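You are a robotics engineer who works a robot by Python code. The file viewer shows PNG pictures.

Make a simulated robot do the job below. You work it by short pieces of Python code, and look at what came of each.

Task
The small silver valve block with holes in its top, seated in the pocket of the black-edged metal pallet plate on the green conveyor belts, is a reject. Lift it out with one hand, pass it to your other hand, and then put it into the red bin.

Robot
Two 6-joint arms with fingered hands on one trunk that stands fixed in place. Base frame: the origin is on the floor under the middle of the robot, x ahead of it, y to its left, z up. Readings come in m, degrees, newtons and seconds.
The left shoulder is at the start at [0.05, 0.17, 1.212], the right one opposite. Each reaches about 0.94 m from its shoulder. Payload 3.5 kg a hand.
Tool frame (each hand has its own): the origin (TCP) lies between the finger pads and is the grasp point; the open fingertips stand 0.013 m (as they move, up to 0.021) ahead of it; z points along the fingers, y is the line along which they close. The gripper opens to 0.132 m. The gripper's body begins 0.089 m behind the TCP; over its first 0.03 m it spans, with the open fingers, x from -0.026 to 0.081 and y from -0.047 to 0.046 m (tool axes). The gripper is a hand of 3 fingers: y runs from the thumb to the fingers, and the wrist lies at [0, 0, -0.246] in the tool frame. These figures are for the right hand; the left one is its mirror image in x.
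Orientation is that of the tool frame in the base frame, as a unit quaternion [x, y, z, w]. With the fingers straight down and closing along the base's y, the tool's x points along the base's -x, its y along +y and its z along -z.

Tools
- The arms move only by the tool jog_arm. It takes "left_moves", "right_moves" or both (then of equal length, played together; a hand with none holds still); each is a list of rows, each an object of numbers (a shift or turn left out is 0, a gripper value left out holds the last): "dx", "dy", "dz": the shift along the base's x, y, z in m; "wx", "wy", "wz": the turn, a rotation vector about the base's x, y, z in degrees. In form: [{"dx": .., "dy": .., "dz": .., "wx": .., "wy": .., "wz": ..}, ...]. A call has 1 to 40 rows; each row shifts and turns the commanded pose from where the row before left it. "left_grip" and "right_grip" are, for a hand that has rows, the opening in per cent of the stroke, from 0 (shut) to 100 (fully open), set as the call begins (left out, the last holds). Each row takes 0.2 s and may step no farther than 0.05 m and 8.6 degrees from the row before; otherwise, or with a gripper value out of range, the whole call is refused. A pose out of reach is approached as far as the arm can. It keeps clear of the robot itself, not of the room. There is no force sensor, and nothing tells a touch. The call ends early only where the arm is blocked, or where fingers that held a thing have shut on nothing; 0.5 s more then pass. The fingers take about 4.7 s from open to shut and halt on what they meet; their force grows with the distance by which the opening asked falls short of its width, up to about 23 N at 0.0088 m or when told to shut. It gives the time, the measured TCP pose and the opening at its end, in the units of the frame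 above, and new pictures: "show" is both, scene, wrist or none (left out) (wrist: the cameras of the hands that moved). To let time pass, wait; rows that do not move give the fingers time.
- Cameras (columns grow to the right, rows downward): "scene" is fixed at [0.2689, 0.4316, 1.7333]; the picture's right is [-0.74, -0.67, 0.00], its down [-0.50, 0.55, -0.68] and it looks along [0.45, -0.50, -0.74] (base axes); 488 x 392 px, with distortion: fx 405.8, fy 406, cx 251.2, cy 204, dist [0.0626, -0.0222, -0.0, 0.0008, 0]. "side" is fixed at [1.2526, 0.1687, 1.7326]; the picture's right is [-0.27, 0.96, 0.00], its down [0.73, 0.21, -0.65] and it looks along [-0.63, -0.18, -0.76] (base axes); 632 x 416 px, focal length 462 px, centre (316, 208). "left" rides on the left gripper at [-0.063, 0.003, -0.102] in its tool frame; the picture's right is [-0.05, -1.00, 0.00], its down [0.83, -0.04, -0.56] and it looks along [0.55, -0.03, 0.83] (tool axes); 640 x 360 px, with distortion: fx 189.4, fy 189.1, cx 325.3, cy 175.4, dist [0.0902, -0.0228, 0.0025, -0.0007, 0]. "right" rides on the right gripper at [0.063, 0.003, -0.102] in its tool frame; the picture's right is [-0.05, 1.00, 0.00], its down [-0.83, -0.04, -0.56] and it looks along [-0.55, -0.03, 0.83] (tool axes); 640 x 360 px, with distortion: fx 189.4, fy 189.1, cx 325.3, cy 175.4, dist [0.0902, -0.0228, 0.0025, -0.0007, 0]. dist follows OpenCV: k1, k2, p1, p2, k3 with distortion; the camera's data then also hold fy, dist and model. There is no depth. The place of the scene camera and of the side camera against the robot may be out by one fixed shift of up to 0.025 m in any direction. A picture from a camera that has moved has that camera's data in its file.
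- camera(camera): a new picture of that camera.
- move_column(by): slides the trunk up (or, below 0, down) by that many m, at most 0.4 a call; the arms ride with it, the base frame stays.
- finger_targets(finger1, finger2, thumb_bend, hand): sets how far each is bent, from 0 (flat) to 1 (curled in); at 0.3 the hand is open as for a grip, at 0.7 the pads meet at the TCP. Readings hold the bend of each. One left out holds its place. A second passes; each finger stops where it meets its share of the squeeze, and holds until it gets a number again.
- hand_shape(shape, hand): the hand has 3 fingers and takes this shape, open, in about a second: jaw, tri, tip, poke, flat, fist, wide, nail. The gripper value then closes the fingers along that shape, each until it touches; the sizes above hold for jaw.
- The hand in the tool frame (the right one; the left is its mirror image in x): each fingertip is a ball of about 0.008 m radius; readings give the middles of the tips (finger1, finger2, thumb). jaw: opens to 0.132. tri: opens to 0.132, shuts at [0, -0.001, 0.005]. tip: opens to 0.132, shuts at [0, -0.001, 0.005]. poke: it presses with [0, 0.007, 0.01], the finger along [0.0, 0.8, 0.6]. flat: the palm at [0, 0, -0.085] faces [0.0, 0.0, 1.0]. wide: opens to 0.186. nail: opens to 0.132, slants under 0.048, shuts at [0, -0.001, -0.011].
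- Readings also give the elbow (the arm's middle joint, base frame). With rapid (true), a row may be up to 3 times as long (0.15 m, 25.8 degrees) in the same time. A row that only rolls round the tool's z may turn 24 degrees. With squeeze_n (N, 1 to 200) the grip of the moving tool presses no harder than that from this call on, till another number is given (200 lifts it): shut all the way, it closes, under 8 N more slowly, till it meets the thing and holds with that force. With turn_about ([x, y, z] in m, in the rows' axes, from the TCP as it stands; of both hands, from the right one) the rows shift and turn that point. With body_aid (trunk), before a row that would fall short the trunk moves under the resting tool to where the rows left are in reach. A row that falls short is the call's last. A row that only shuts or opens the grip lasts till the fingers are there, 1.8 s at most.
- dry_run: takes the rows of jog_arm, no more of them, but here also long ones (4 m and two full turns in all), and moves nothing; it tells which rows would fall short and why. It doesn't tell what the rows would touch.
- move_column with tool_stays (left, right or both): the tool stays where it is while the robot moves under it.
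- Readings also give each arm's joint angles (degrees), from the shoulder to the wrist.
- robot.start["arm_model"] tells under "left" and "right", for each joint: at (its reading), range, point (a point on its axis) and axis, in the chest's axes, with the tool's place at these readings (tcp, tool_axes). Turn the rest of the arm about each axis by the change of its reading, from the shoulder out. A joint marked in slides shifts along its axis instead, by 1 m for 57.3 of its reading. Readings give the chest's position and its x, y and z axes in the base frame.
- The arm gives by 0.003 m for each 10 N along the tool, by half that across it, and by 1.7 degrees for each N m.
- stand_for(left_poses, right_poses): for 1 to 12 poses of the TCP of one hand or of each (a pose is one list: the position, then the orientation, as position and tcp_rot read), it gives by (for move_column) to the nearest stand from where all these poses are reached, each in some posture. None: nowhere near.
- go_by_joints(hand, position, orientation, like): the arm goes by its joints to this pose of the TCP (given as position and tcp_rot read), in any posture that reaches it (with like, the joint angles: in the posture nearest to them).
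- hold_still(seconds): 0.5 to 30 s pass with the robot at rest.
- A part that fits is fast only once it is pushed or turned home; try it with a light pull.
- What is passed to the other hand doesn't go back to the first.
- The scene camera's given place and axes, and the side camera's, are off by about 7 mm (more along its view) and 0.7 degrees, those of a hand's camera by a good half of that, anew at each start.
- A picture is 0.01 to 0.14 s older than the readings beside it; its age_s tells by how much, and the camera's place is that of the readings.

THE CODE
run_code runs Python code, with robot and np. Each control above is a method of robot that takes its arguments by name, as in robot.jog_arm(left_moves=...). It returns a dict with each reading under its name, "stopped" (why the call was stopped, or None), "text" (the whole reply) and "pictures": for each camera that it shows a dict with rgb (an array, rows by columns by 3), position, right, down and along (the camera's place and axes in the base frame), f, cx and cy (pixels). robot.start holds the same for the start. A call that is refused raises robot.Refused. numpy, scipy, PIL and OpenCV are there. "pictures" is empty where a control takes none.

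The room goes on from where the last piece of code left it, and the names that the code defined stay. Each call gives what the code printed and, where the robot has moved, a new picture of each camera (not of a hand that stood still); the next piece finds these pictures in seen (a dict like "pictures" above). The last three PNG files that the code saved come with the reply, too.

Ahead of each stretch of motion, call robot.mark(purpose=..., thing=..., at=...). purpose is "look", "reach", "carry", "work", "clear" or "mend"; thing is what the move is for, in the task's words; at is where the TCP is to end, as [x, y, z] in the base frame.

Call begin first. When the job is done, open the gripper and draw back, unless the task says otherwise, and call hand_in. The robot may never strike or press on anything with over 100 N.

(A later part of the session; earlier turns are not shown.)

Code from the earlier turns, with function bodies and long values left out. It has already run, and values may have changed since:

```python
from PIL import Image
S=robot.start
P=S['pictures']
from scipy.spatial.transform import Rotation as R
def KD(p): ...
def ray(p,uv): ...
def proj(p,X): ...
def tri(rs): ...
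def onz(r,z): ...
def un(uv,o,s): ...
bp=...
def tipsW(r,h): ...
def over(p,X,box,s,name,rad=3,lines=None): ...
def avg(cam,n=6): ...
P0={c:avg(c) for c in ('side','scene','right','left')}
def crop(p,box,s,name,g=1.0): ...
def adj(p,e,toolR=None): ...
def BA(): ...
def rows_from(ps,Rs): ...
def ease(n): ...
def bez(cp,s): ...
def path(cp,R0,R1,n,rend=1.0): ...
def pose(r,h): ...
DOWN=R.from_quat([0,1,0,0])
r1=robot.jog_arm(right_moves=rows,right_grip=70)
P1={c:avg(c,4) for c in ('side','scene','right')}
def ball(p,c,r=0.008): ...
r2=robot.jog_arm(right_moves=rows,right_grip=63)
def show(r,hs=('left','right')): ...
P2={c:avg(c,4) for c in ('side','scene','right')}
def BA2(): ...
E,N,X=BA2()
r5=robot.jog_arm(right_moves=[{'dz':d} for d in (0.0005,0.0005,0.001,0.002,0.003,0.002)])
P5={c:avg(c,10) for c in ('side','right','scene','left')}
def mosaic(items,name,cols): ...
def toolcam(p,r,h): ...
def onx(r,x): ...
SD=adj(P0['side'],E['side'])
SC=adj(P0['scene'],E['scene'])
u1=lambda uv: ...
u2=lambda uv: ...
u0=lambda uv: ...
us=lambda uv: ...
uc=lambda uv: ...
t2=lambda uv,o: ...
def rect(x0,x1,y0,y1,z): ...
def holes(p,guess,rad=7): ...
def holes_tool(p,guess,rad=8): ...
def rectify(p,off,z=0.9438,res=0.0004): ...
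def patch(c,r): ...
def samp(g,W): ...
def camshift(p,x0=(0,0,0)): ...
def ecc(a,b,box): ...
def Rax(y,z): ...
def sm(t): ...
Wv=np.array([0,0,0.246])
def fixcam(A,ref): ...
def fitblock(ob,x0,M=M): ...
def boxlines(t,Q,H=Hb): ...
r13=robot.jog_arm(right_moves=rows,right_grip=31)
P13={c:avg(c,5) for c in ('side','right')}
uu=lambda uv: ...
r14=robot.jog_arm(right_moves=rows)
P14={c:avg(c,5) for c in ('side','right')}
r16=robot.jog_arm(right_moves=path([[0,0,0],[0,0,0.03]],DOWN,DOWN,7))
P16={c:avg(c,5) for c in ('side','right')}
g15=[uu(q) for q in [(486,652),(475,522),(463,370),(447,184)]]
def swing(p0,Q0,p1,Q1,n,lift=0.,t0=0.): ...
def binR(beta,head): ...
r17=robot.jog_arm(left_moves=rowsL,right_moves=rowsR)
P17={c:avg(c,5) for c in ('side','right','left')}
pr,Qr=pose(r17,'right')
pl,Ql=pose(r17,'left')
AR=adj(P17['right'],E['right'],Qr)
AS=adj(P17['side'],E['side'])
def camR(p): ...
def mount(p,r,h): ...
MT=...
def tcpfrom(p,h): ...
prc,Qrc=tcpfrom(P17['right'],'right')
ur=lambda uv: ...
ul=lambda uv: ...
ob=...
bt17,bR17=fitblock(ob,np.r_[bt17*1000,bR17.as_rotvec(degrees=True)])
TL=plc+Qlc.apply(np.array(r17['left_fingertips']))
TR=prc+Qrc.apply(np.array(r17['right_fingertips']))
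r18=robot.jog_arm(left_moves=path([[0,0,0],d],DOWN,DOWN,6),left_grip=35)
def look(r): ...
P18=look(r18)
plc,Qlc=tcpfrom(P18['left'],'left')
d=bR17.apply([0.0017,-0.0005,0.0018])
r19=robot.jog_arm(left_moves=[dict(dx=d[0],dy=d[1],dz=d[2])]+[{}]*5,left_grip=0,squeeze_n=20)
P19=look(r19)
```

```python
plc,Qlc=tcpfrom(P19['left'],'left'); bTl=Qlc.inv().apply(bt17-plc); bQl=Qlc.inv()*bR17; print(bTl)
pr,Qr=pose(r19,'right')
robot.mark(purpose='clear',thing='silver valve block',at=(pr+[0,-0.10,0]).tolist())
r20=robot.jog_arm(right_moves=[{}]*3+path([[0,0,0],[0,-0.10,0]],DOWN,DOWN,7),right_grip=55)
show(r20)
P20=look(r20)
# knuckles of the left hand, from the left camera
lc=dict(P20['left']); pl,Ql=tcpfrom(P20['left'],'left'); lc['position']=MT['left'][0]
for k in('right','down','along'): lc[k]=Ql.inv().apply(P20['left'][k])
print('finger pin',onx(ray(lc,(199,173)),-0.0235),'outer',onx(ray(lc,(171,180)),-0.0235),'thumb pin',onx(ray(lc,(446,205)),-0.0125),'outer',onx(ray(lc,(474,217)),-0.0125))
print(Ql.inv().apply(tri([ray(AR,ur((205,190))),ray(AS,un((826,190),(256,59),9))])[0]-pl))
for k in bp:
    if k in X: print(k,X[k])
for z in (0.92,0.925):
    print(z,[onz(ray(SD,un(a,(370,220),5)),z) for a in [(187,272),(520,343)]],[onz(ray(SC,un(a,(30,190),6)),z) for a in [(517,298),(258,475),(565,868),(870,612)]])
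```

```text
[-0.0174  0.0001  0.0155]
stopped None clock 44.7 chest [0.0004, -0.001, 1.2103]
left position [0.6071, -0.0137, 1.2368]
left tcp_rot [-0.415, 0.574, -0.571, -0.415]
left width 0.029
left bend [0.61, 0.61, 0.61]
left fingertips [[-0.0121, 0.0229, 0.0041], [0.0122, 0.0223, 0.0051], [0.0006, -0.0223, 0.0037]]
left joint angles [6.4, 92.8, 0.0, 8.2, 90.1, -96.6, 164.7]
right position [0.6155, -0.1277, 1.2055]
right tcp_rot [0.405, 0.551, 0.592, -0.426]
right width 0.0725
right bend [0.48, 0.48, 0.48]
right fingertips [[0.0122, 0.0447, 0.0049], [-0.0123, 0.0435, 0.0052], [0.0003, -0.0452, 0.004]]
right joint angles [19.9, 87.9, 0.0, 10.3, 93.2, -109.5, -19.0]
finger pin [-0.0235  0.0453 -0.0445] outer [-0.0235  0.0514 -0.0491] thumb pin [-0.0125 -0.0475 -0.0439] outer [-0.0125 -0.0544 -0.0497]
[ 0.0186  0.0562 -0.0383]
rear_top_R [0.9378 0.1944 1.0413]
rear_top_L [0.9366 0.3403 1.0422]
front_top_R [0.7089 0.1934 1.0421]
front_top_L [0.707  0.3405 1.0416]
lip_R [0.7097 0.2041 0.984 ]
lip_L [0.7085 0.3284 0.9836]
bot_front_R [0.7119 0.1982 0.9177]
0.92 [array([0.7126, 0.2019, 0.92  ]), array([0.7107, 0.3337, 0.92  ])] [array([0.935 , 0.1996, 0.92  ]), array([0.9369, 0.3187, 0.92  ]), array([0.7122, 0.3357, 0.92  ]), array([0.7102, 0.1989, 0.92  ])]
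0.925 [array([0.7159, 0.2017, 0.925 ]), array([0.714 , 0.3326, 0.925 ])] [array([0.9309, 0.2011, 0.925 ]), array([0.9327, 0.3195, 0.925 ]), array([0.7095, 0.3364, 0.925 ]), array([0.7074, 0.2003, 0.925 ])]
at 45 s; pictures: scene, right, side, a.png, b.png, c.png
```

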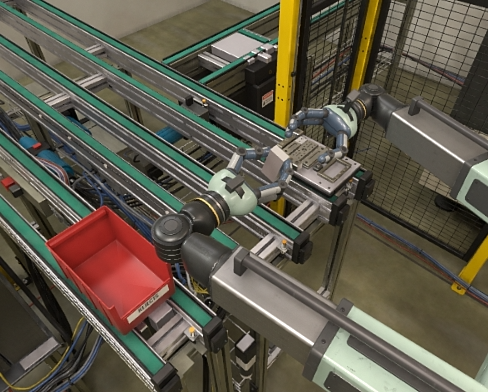

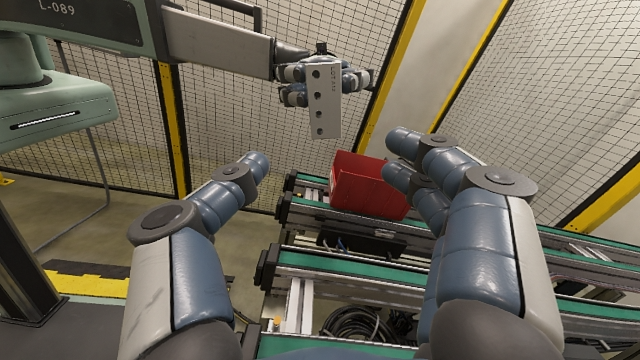

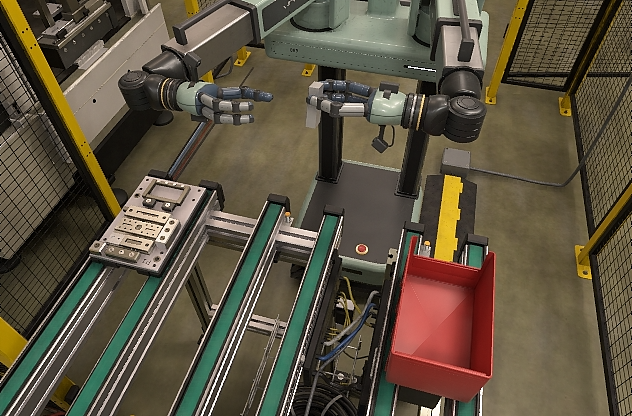

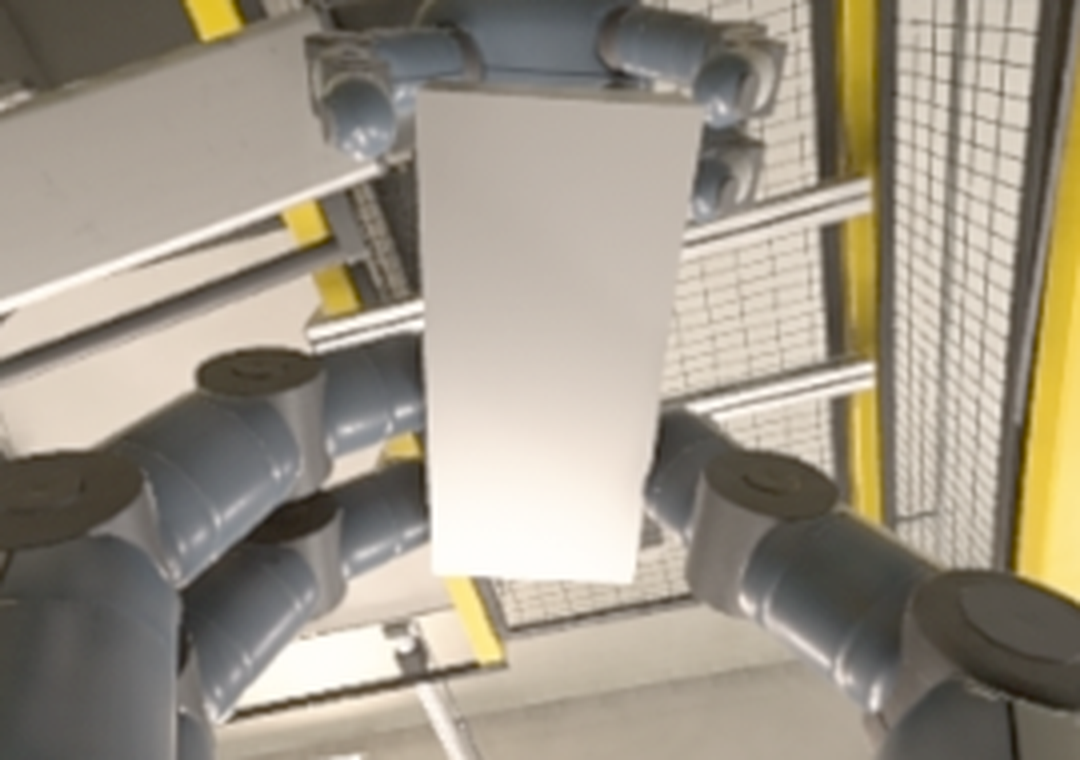

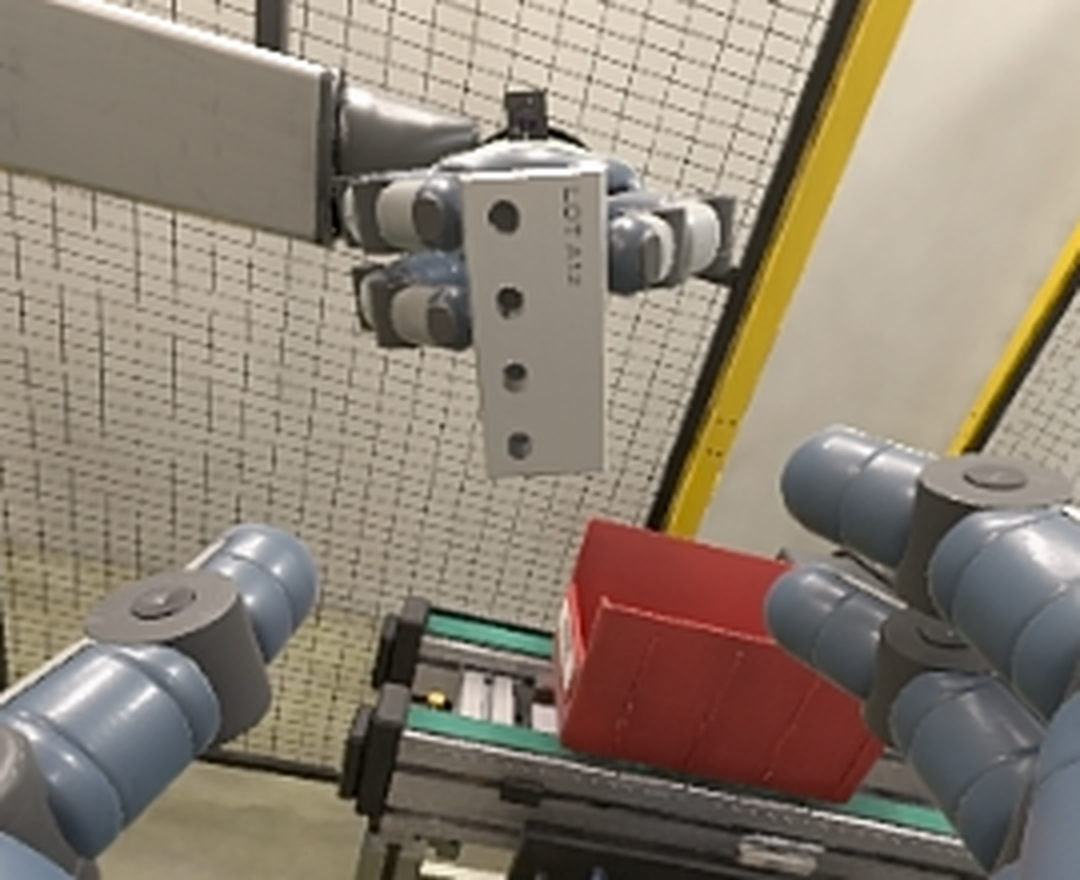

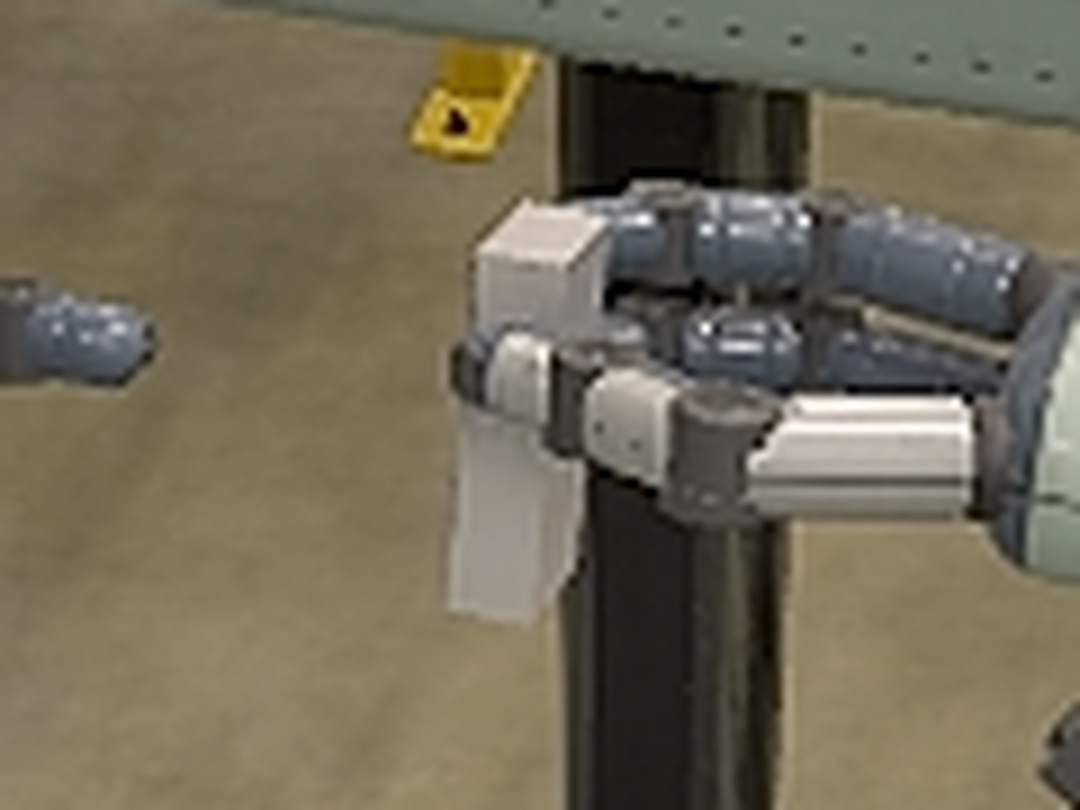

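```python
pl,Ql=pose(r20,'left')
LB=binR(14,80); PB=np.array([0.799,0.25,0.943]); up=np.array([0.780,0.25,1.125]); mid=PB+[-0.001,0,0.05]
n1,n2,ov=21,10,4; N_=n1+n2-ov
ps,Rs=swing(pl,Ql,up,LB,n1)
ps=ps+[ps[-1]]*(N_-n1); Rs=Rs+[Rs[-1]]*(N_-n1)
ps=[p+(mid-up)*sm((i-(n1-ov))/n2) for i,p in enumerate(ps)]
import itertools
def boxpts(a,b,n=4): return np.array(list(itertools.product(*[np.linspace(x,y,n) for x,y in zip(a,b)])))
HP=np.r_[boxpts((-.054,-.017,-.003),(.019,.017,.016)),boxpts((-.024,-.04,-.01),(.024,.04,.016)),boxpts((-.024,-.062,-.06),(.024,.062,-.02)),boxpts((-.03,-.047,-.14),(.03,.047,-.06)),boxpts((-.082,-.015,-.13),(-.04,.018,-.089)),boxpts((.03,-.012,-.15),(.055,.012,-.115))]
walls=[((.705,.191,.9),(.94,.201,1.044)),((.705,.334,.9),(.94,.344,1.044)),((.705,.19,.9),(.714,.344,.986)),((.925,.19,.9),(.94,.344,1.044))]
def clr(p,Q):
    W=p+Q.apply(HP); return min(np.linalg.norm(np.maximum(0,np.maximum(np.array(a)-W,W-np.array(b))),axis=1).min() for a,b in walls)
for p_,Q_ in zip(ps+[PB],Rs+[LB]): print(p_,round(clr(p_,Q_),3),round(np.linalg.norm(p_-Q_.apply(Wv)-[0.05,0.17,1.211]),3))
rowsB=rows_from(ps,Rs)
print(max(np.linalg.norm([q['wx'],q['wy'],q['wz']]) for q in rowsB))
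print(robot.dry_run(left_moves=rowsB+rows_from([mid,PB],[LB,LB]))['text'])
```

```text
[ 0.6071 -0.0137  1.2368] 0.153 0.562
[ 0.6085 -0.0136  1.2352] 0.152 0.563
[ 0.6124 -0.013   1.2305] 0.148 0.565
[ 0.6185 -0.0117  1.2231] 0.144 0.568
[ 0.6267 -0.0092  1.2134] 0.138 0.573
[ 0.6365 -0.0049  1.2018] 0.131 0.579
[0.6477 0.0018 1.1888] 0.124 0.586
[0.6599 0.0112 1.1752] 0.117 0.594
[0.6728 0.0236 1.1615] 0.105 0.602
[0.686  0.039  1.1484] 0.095 0.611
[0.6992 0.0573 1.1367] 0.09 0.62
[0.712  0.0781 1.1269] 0.084 0.629
[0.7242 0.1007 1.1193] 0.061 0.639
[0.7354 0.1243 1.1143] 0.038 0.648
[0.7456 0.1481 1.1117] 0.03 0.657
[0.7546 0.1712 1.1114] 0.035 0.665
[0.7622 0.1927 1.1129] 0.042 0.673
[0.7685 0.2118 1.1156] 0.047 0.679
[0.774  0.2277 1.1152] 0.047 0.684
[0.7789 0.2397 1.1082] 0.044 0.688
[0.7831 0.2473 1.0957] 0.039 0.689
[0.7863 0.25   1.0785] 0.031 0.69
[0.789 0.25  1.059] 0.02 0.69
[0.7917 0.25   1.0395] 0.018 0.69
[0.7941 0.25   1.0215] 0.018 0.691
[0.7961 0.25   1.0067] 0.015 0.692
[0.7975 0.25   0.9967] 0.015 0.693
[0.798 0.25  0.993] 0.015 0.693
[0.799 0.25  0.943] 0.0 0.695
6.425380419311658
every row is in reach
left fingertips at the last pose, as now bent (base frame): [[0.782, 0.265, 0.933], [0.778, 0.241, 0.933], [0.823, 0.245, 0.945]]
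at 45 s; pictures: scene, side
```

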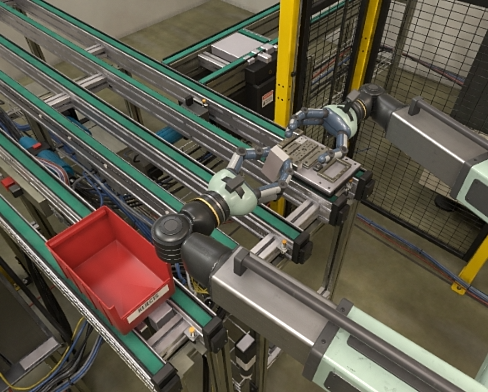

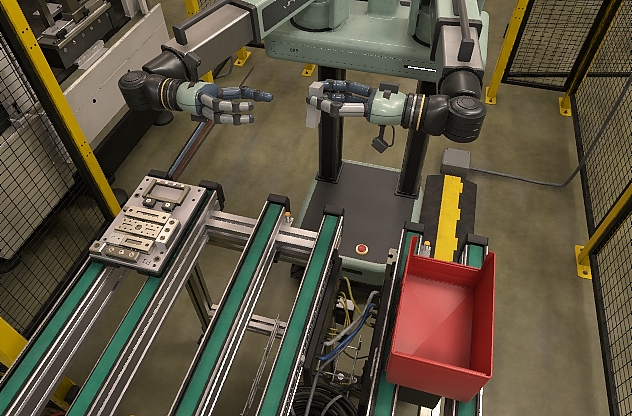

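```python
PB=np.array([0.799,0.246,0.943]); up=np.array([0.780,0.246,1.125]); mid=PB+[-0.001,0,0.045]
ps,Rs=swing(pl,Ql,up,LB,n1)
ps=ps+[ps[-1]]*(N_-n1); Rs=Rs+[Rs[-1]]*(N_-n1)
ps=[p+(mid-up)*sm((i-(n1-ov))/n2) for i,p in enumerate(ps)]
rowsB=rows_from(ps,Rs); print(min(clr(a,b) for a,b in zip(ps,Rs)),clr(PB,LB))
robot.mark(purpose='carry',thing='silver valve block into the red bin',at=PB.tolist())
r21=robot.jog_arm(left_moves=rowsB)
show(r21,['left'])
P21={c:avg(c,4) for c in ('side','left','scene','right')}
crop(P21['left'],(0,0,640,360),2,'a.png',0.7)
crop(P21['side'],(370,220,520,416),5,'b.png',0.8)
crop(P21['scene'],(30,170,200,350),6,'c.png',0.8)
```

```text
0.010598426912357295 0.004120097054994221
stopped None clock 50.5 chest [0.0006, -0.0009, 1.2103]
left position [0.799, 0.2444, 0.9883]
left tcp_rot [-0.638, 0.76, -0.082, 0.093]
left width 0.029
left bend [0.61, 0.61, 0.61]
left fingertips [[-0.0121, 0.0229, 0.0041], [0.0122, 0.0223, 0.0051], [0.0006, -0.0223, 0.0037]]
left joint angles [6.3, 91.2, 0.0, 15.6, 2.0, -77.1, 163.5]
at 51 s; pictures: scene, left, side, a.png, b.png, c.png
```

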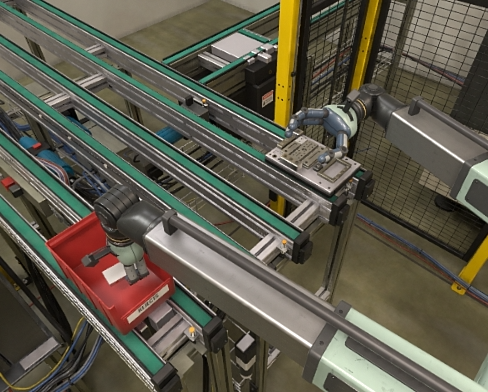

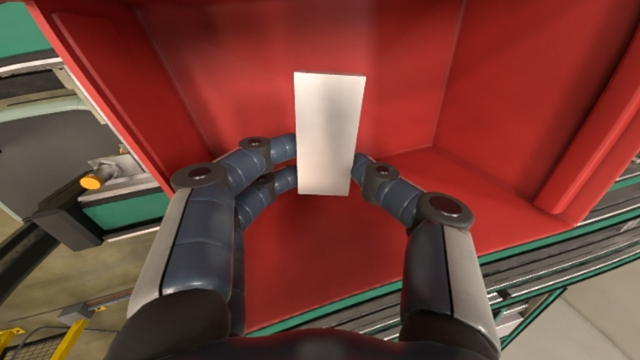

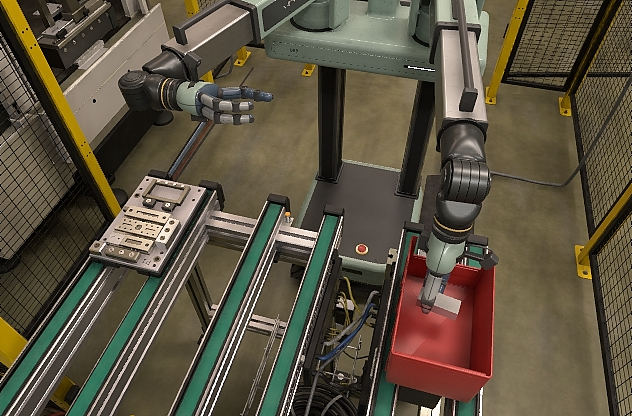

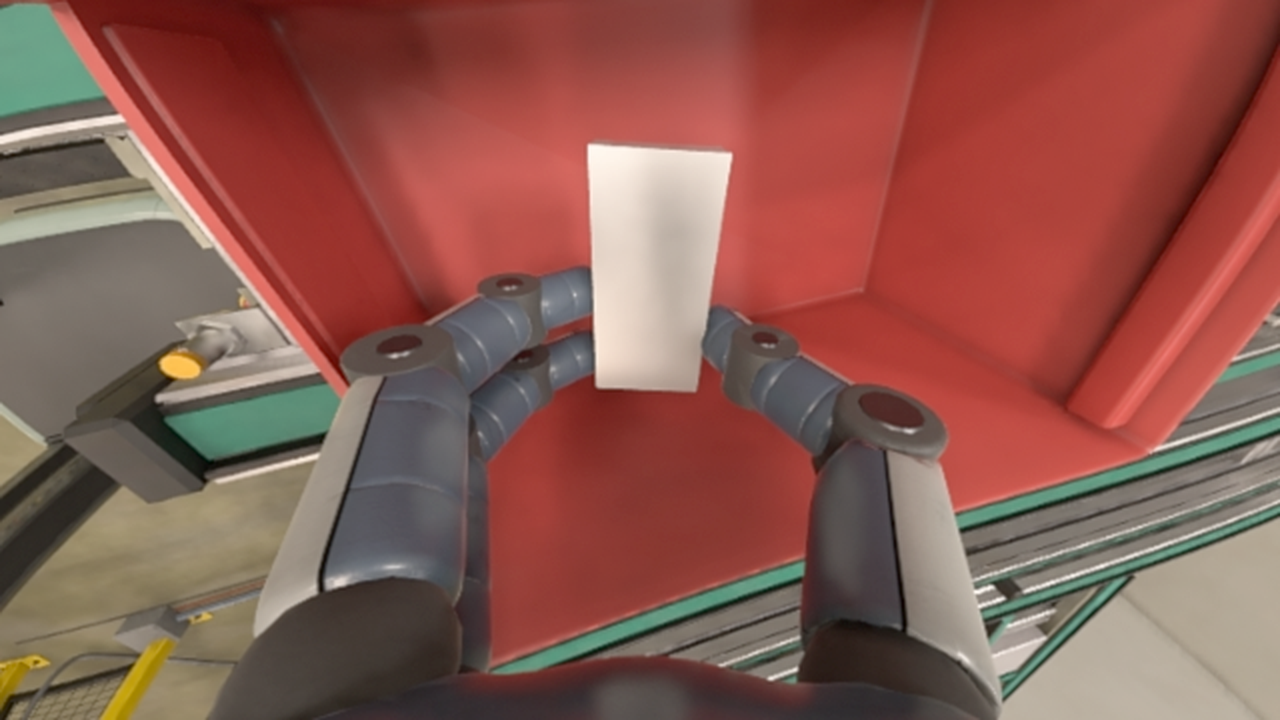

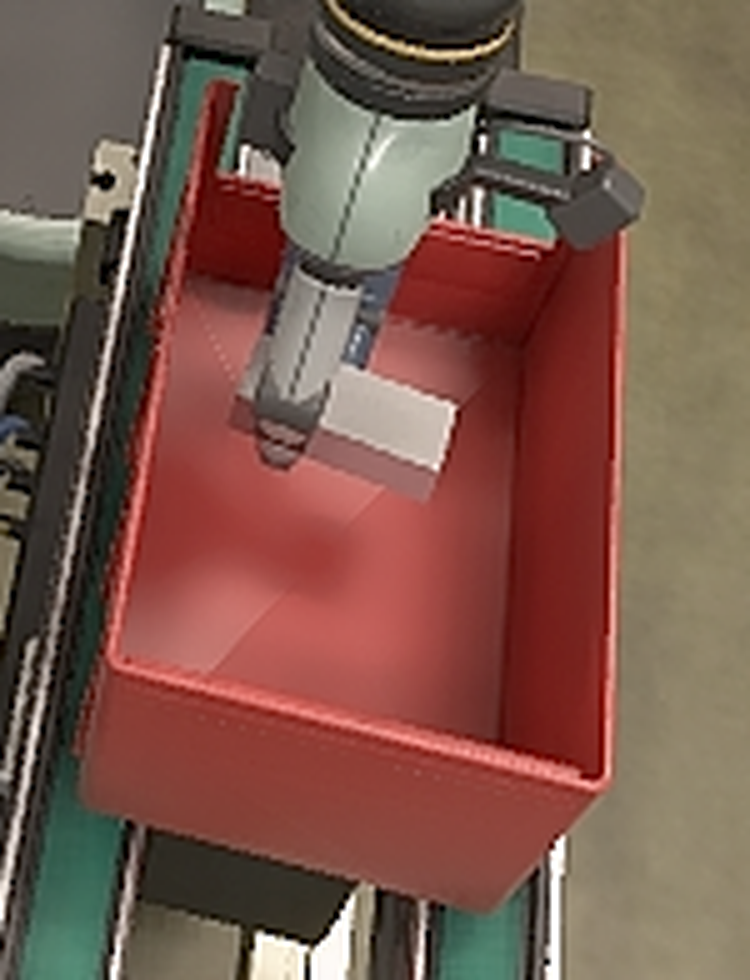

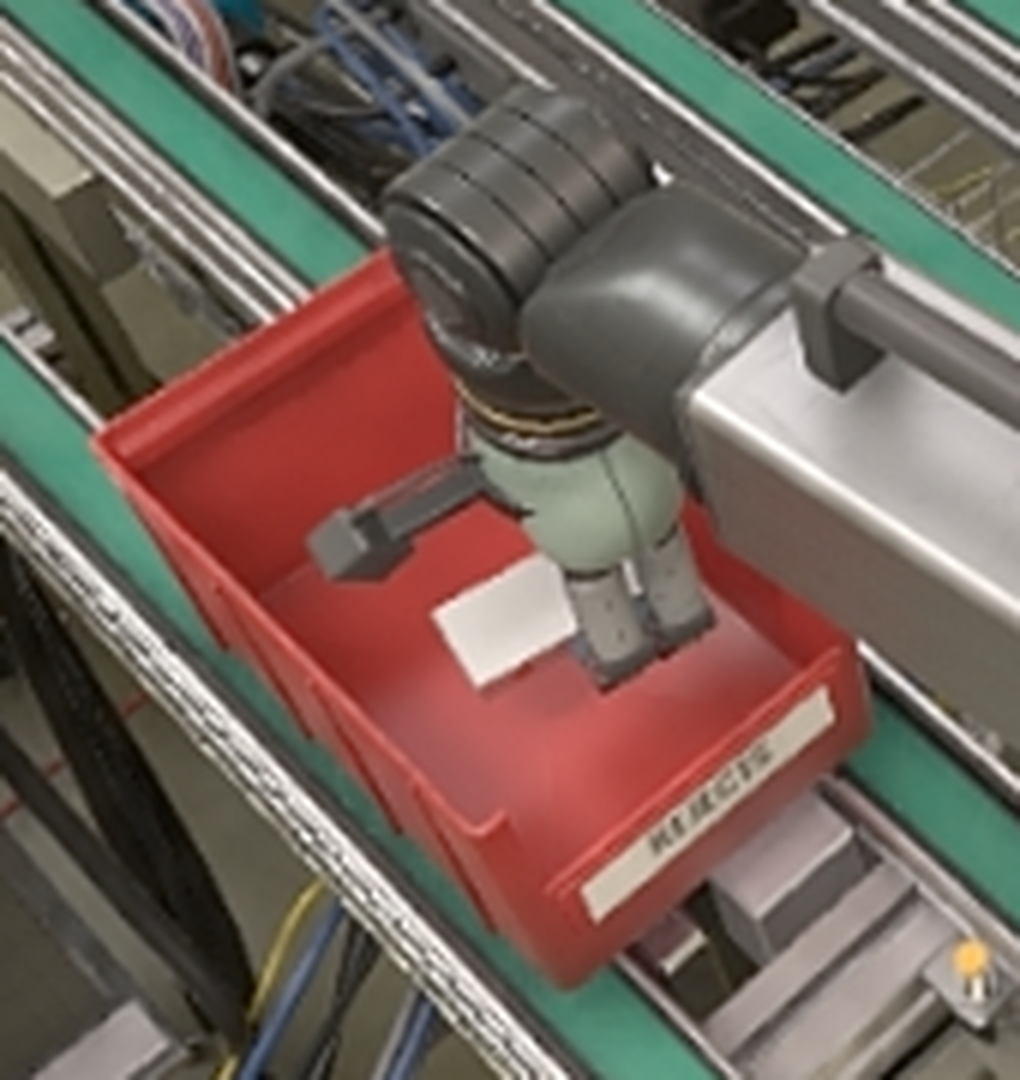

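```python
pl,Ql=pose(r21,'left')
# left camera offset, from its fingertips in an earlier picture
p17c,Q17c=tcpfrom(P17['left'],'left'); TL=p17c+Q17c.apply(np.array(r17['left_fingertips']))
_,dl=fixcam(P17['left'],[(TL[0],ul((311,378))),(TL[1],ul((331,503))),(TL[2],ul((763,465)))])
eL=np.r_[Q17c.inv().apply(dl),0,0,0]; print(eL)
for AL in (P21['left'],adj(P21['left'],eL,Ql)):
    l=lambda uv:ray(AL,un(uv,(0,0),2))
    print('floor rear R',tri([l((866,290)),ray(SC,un((517,298),(30,190),6))]))
    print('floor front L',tri([l((272,20)),ray(SD,un((520,343),(370,220),5))]))
    print('top rear R',tri([l((1152,453)),ray(SD,un((112,662),(370,220),5))]))
    print('floor edge front',[onx(l(uv),0.7125) for uv in [(330,130),(415,290)]])
print(tipsW(r21,'left'))
bb=np.array(boxlines(pl+Ql.apply(bTl),Ql*bQl)[0]); print(bb)
over(adj(P21['side'],E['side']),None,(400,260,480,340),10,'a.png',lines=boxlines(pl+Ql.apply(bTl),Ql*bQl))
```

```text
cam fix [0.8517 2.4407 0.2695] 15.742252148842175
[-0.     -0.0009 -0.0024  0.      0.      0.    ]
floor rear R (array([0.9369, 0.1992, 0.9185]), array([0.0005, 0.0005]))
floor front L (array([0.7277, 0.3287, 0.9455]), array([0.0004, 0.0004]))
top rear R (array([0.9369, 0.1952, 1.0385]), array([0.0006, 0.0006]))
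floor edge front [array([0.7125, 0.3066, 0.9064]), array([0.7125, 0.247 , 0.908 ])]
floor rear R (array([0.934 , 0.2006, 0.9233]), array([0.0013, 0.0013]))
floor front L (array([0.7259, 0.3293, 0.9428]), array([0.0005, 0.0005]))
top rear R (array([0.9378, 0.1949, 1.0408]), array([0.0004, 0.0004]))
floor edge front [array([0.7125, 0.3065, 0.9083]), array([0.7125, 0.2467, 0.9099])]
[[0.7802 0.2602 0.9792]
 [0.7769 0.2362 0.9775]
 [0.8211 0.2399 0.9901]]
[[0.7956 0.2996 0.9704]
 [0.8281 0.2938 0.9787]
 [0.8157 0.2234 0.9774]
 [0.7833 0.2292 0.9691]
 [0.7956 0.2996 0.9704]]
at 51 s; pictures: a.png
```

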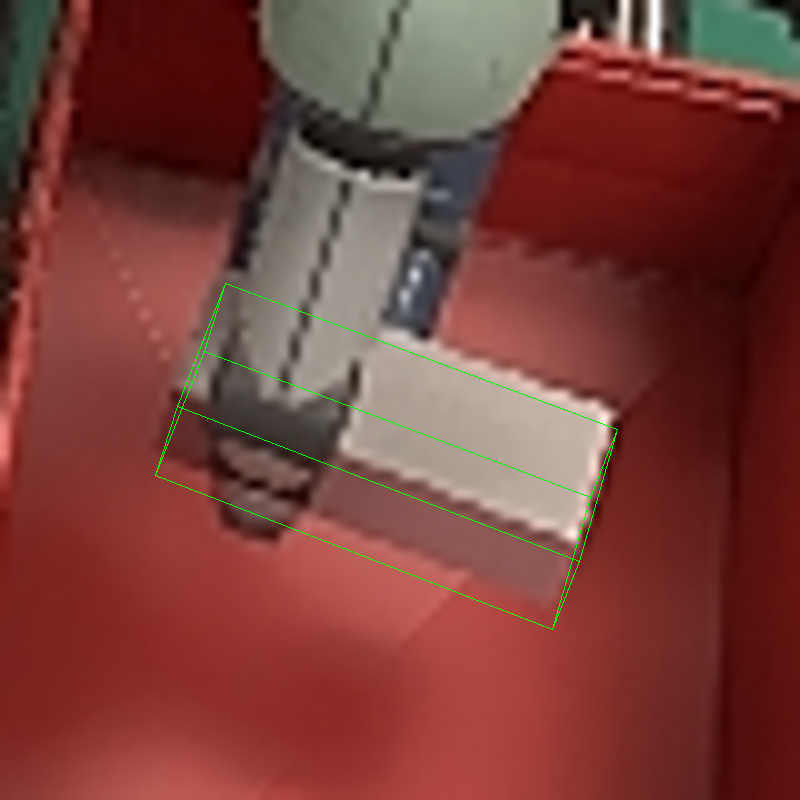

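```python
r22=robot.jog_arm(left_moves=path([[0,0,0],[0.001,0.001,-0.047]],DOWN,DOWN,7))
show(r22,['left'])
P22={c:avg(c,4) for c in ('side','left','scene')}
crop(P22['left'],(0,0,640,360),2,'a.png',0.7)
crop(P22['side'],(370,220,520,416),5,'b.png',0.8)
crop(P22['scene'],(30,170,200,350),6,'c.png',0.8)
```

```text
stopped None clock 52.3 chest [0.0006, -0.0009, 1.2103]
left position [0.8006, 0.2471, 0.9404]
left tcp_rot [-0.638, 0.76, -0.082, 0.093]
left width 0.029
left bend [0.61, 0.61, 0.61]
left fingertips [[-0.0121, 0.0229, 0.0041], [0.0122, 0.0223, 0.0051], [0.0006, -0.0223, 0.0037]]
left joint angles [6.4, 87.5, 0.0, 15.7, 2.1, -73.3, 163.3]
at 52 s; pictures: scene, left, side, a.png, b.png, c.png
```

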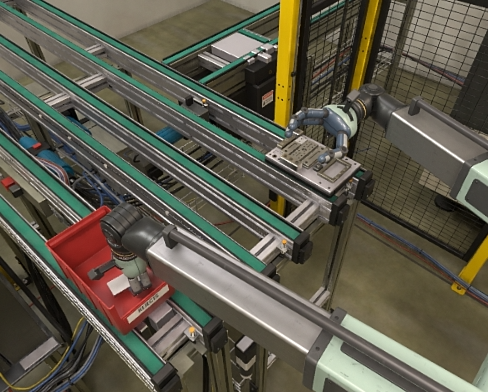

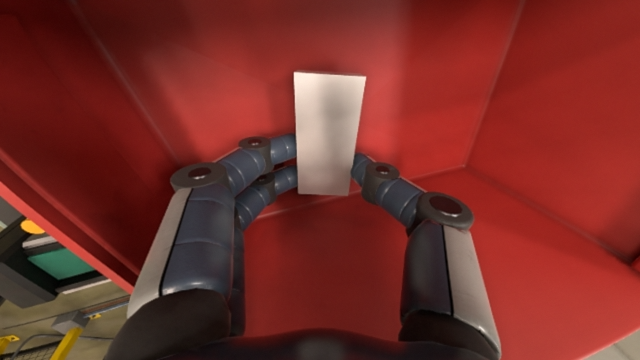

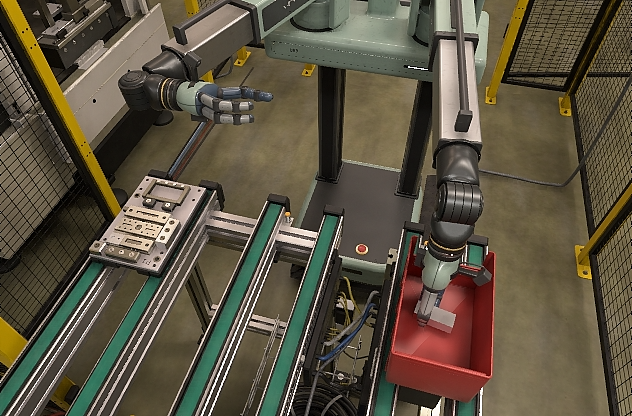

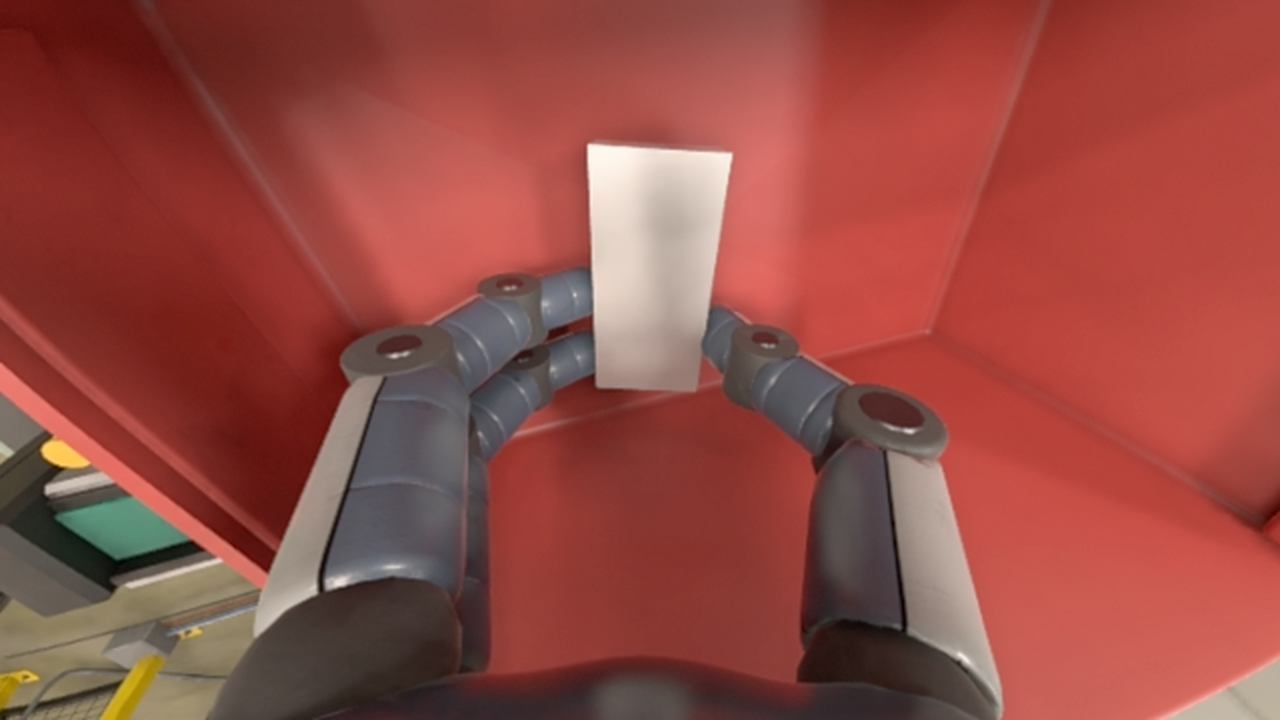

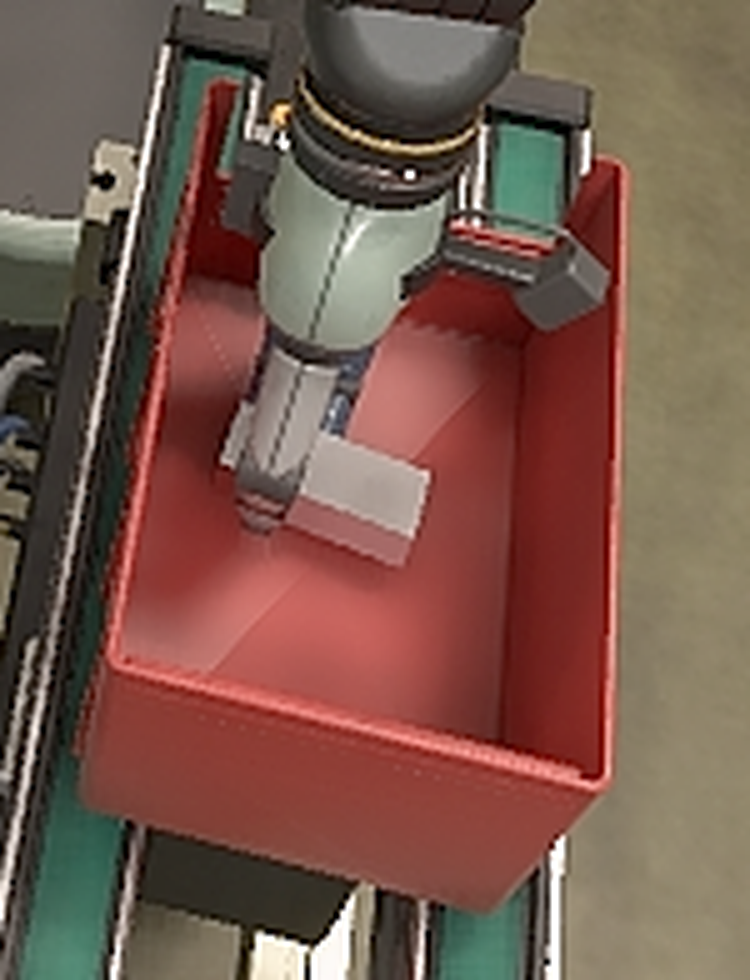

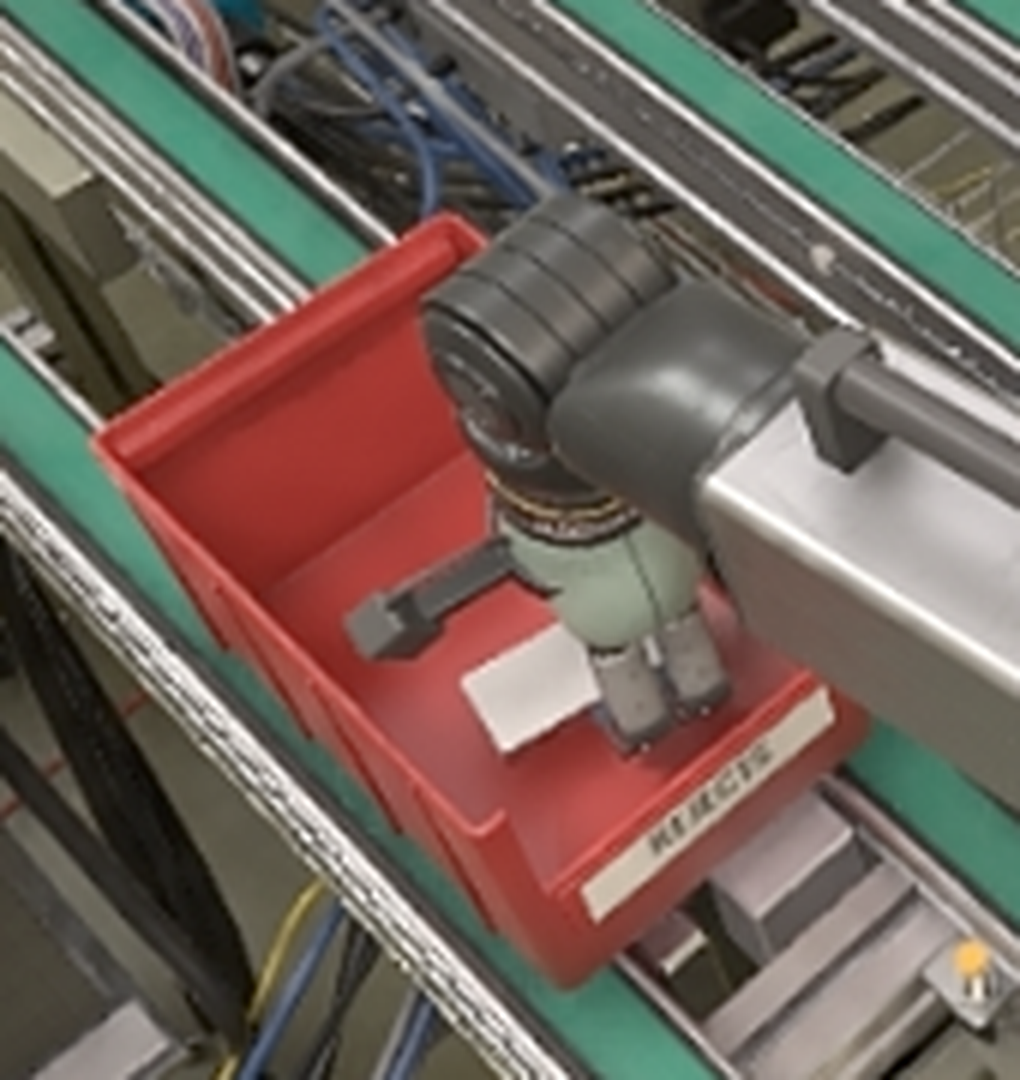

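```python
pl,Ql=pose(r22,'left')
end=np.array([0.72,0.245,1.16])
rows=path([pl,pl+[0,0,0.13],pl+[-0.01,0,0.19],end],Ql,Ql,12)
print(robot.dry_run(left_moves=rows)['text'])
robot.mark(purpose='clear',thing='silver valve block in the red bin',at=end.tolist())
r=robot.jog_arm(left_moves=[{},{'dz':0.001},{'dz':0.001},{}],left_grip=35)
print(r['stopped'],r['left_width'])
if r['left_width']>0.042:
    r23=robot.jog_arm(left_moves=rows,left_grip=85)
    show(r23)
P23={c:avg(c,4) for c in ('side','left','scene')}
crop(P23['side'],(0,0,632,416),2,'a.png',0.9)
dif=np.abs(P23['side']['rgb'].astype(int)-P0['side']['rgb']).max(2)
Image.fromarray(np.clip(dif*3,0,255).astype(np.uint8)).resize((1264,832)).save('b.png')
```

```text
every row is in reach
left fingertips at the last pose, as now bent (base frame): [[0.701, 0.26, 1.151], [0.698, 0.236, 1.151], [0.743, 0.24, 1.163]]
None 0.0464
stopped None clock 56.8 chest [0.0004, -0.0009, 1.2103]
left position [0.7182, 0.243, 1.1646]
left tcp_rot [-0.637, 0.76, -0.083, 0.093]
left width 0.1125
left bend [0.36, 0.36, 0.36]
left fingertips [[-0.012, 0.0642, 0.0048], [0.012, 0.0645, 0.0065], [0.0001, -0.065, 0.0036]]
left joint angles [7.0, 107.4, 0.0, 12.7, 2.1, -93.3, 163.5]
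right position [0.6153, -0.1276, 1.2058]
right tcp_rot [0.405, 0.551, 0.592, -0.426]
right width 0.0725
right bend [0.48, 0.48, 0.48]
right fingertips [[0.0122, 0.0447, 0.0049], [-0.0123, 0.0435, 0.0052], [0.0003, -0.0452, 0.004]]
right joint angles [19.9, 87.9, 0.0, 10.2, 93.2, -109.5, -19.0]
at 57 s; pictures: scene, left, side, a.png, b.png
```

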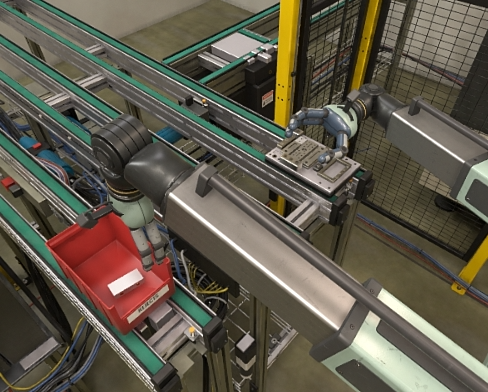

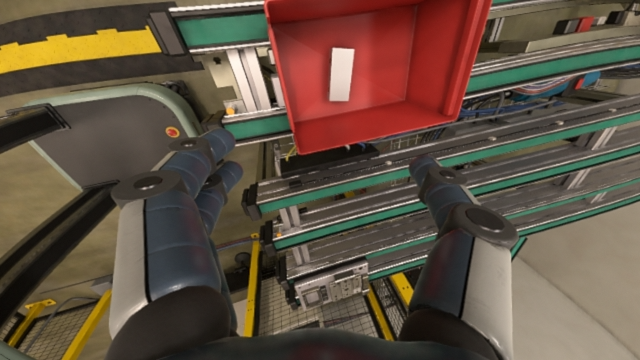

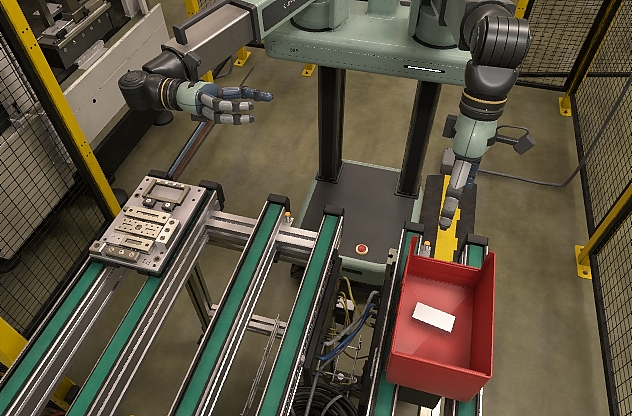

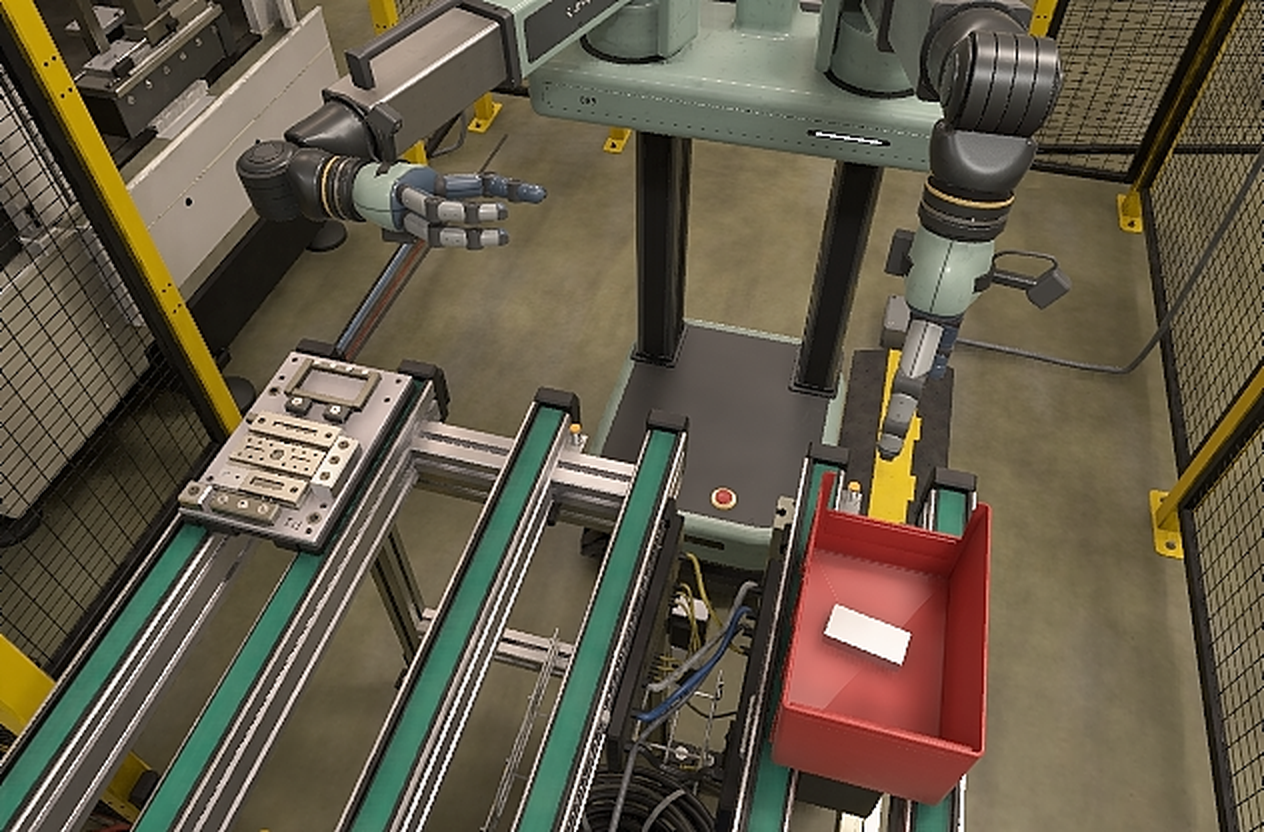

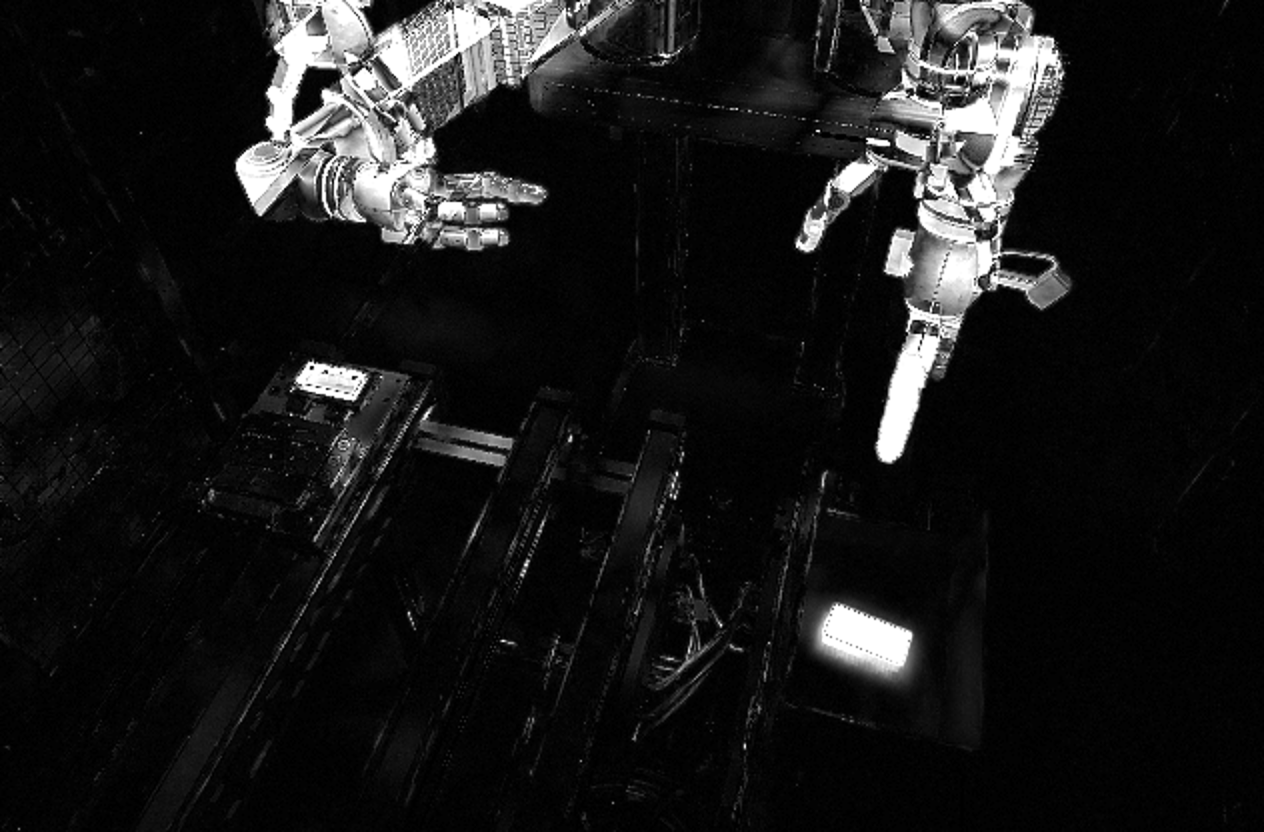

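Request:
hand_in()

```text
Handed in.
```

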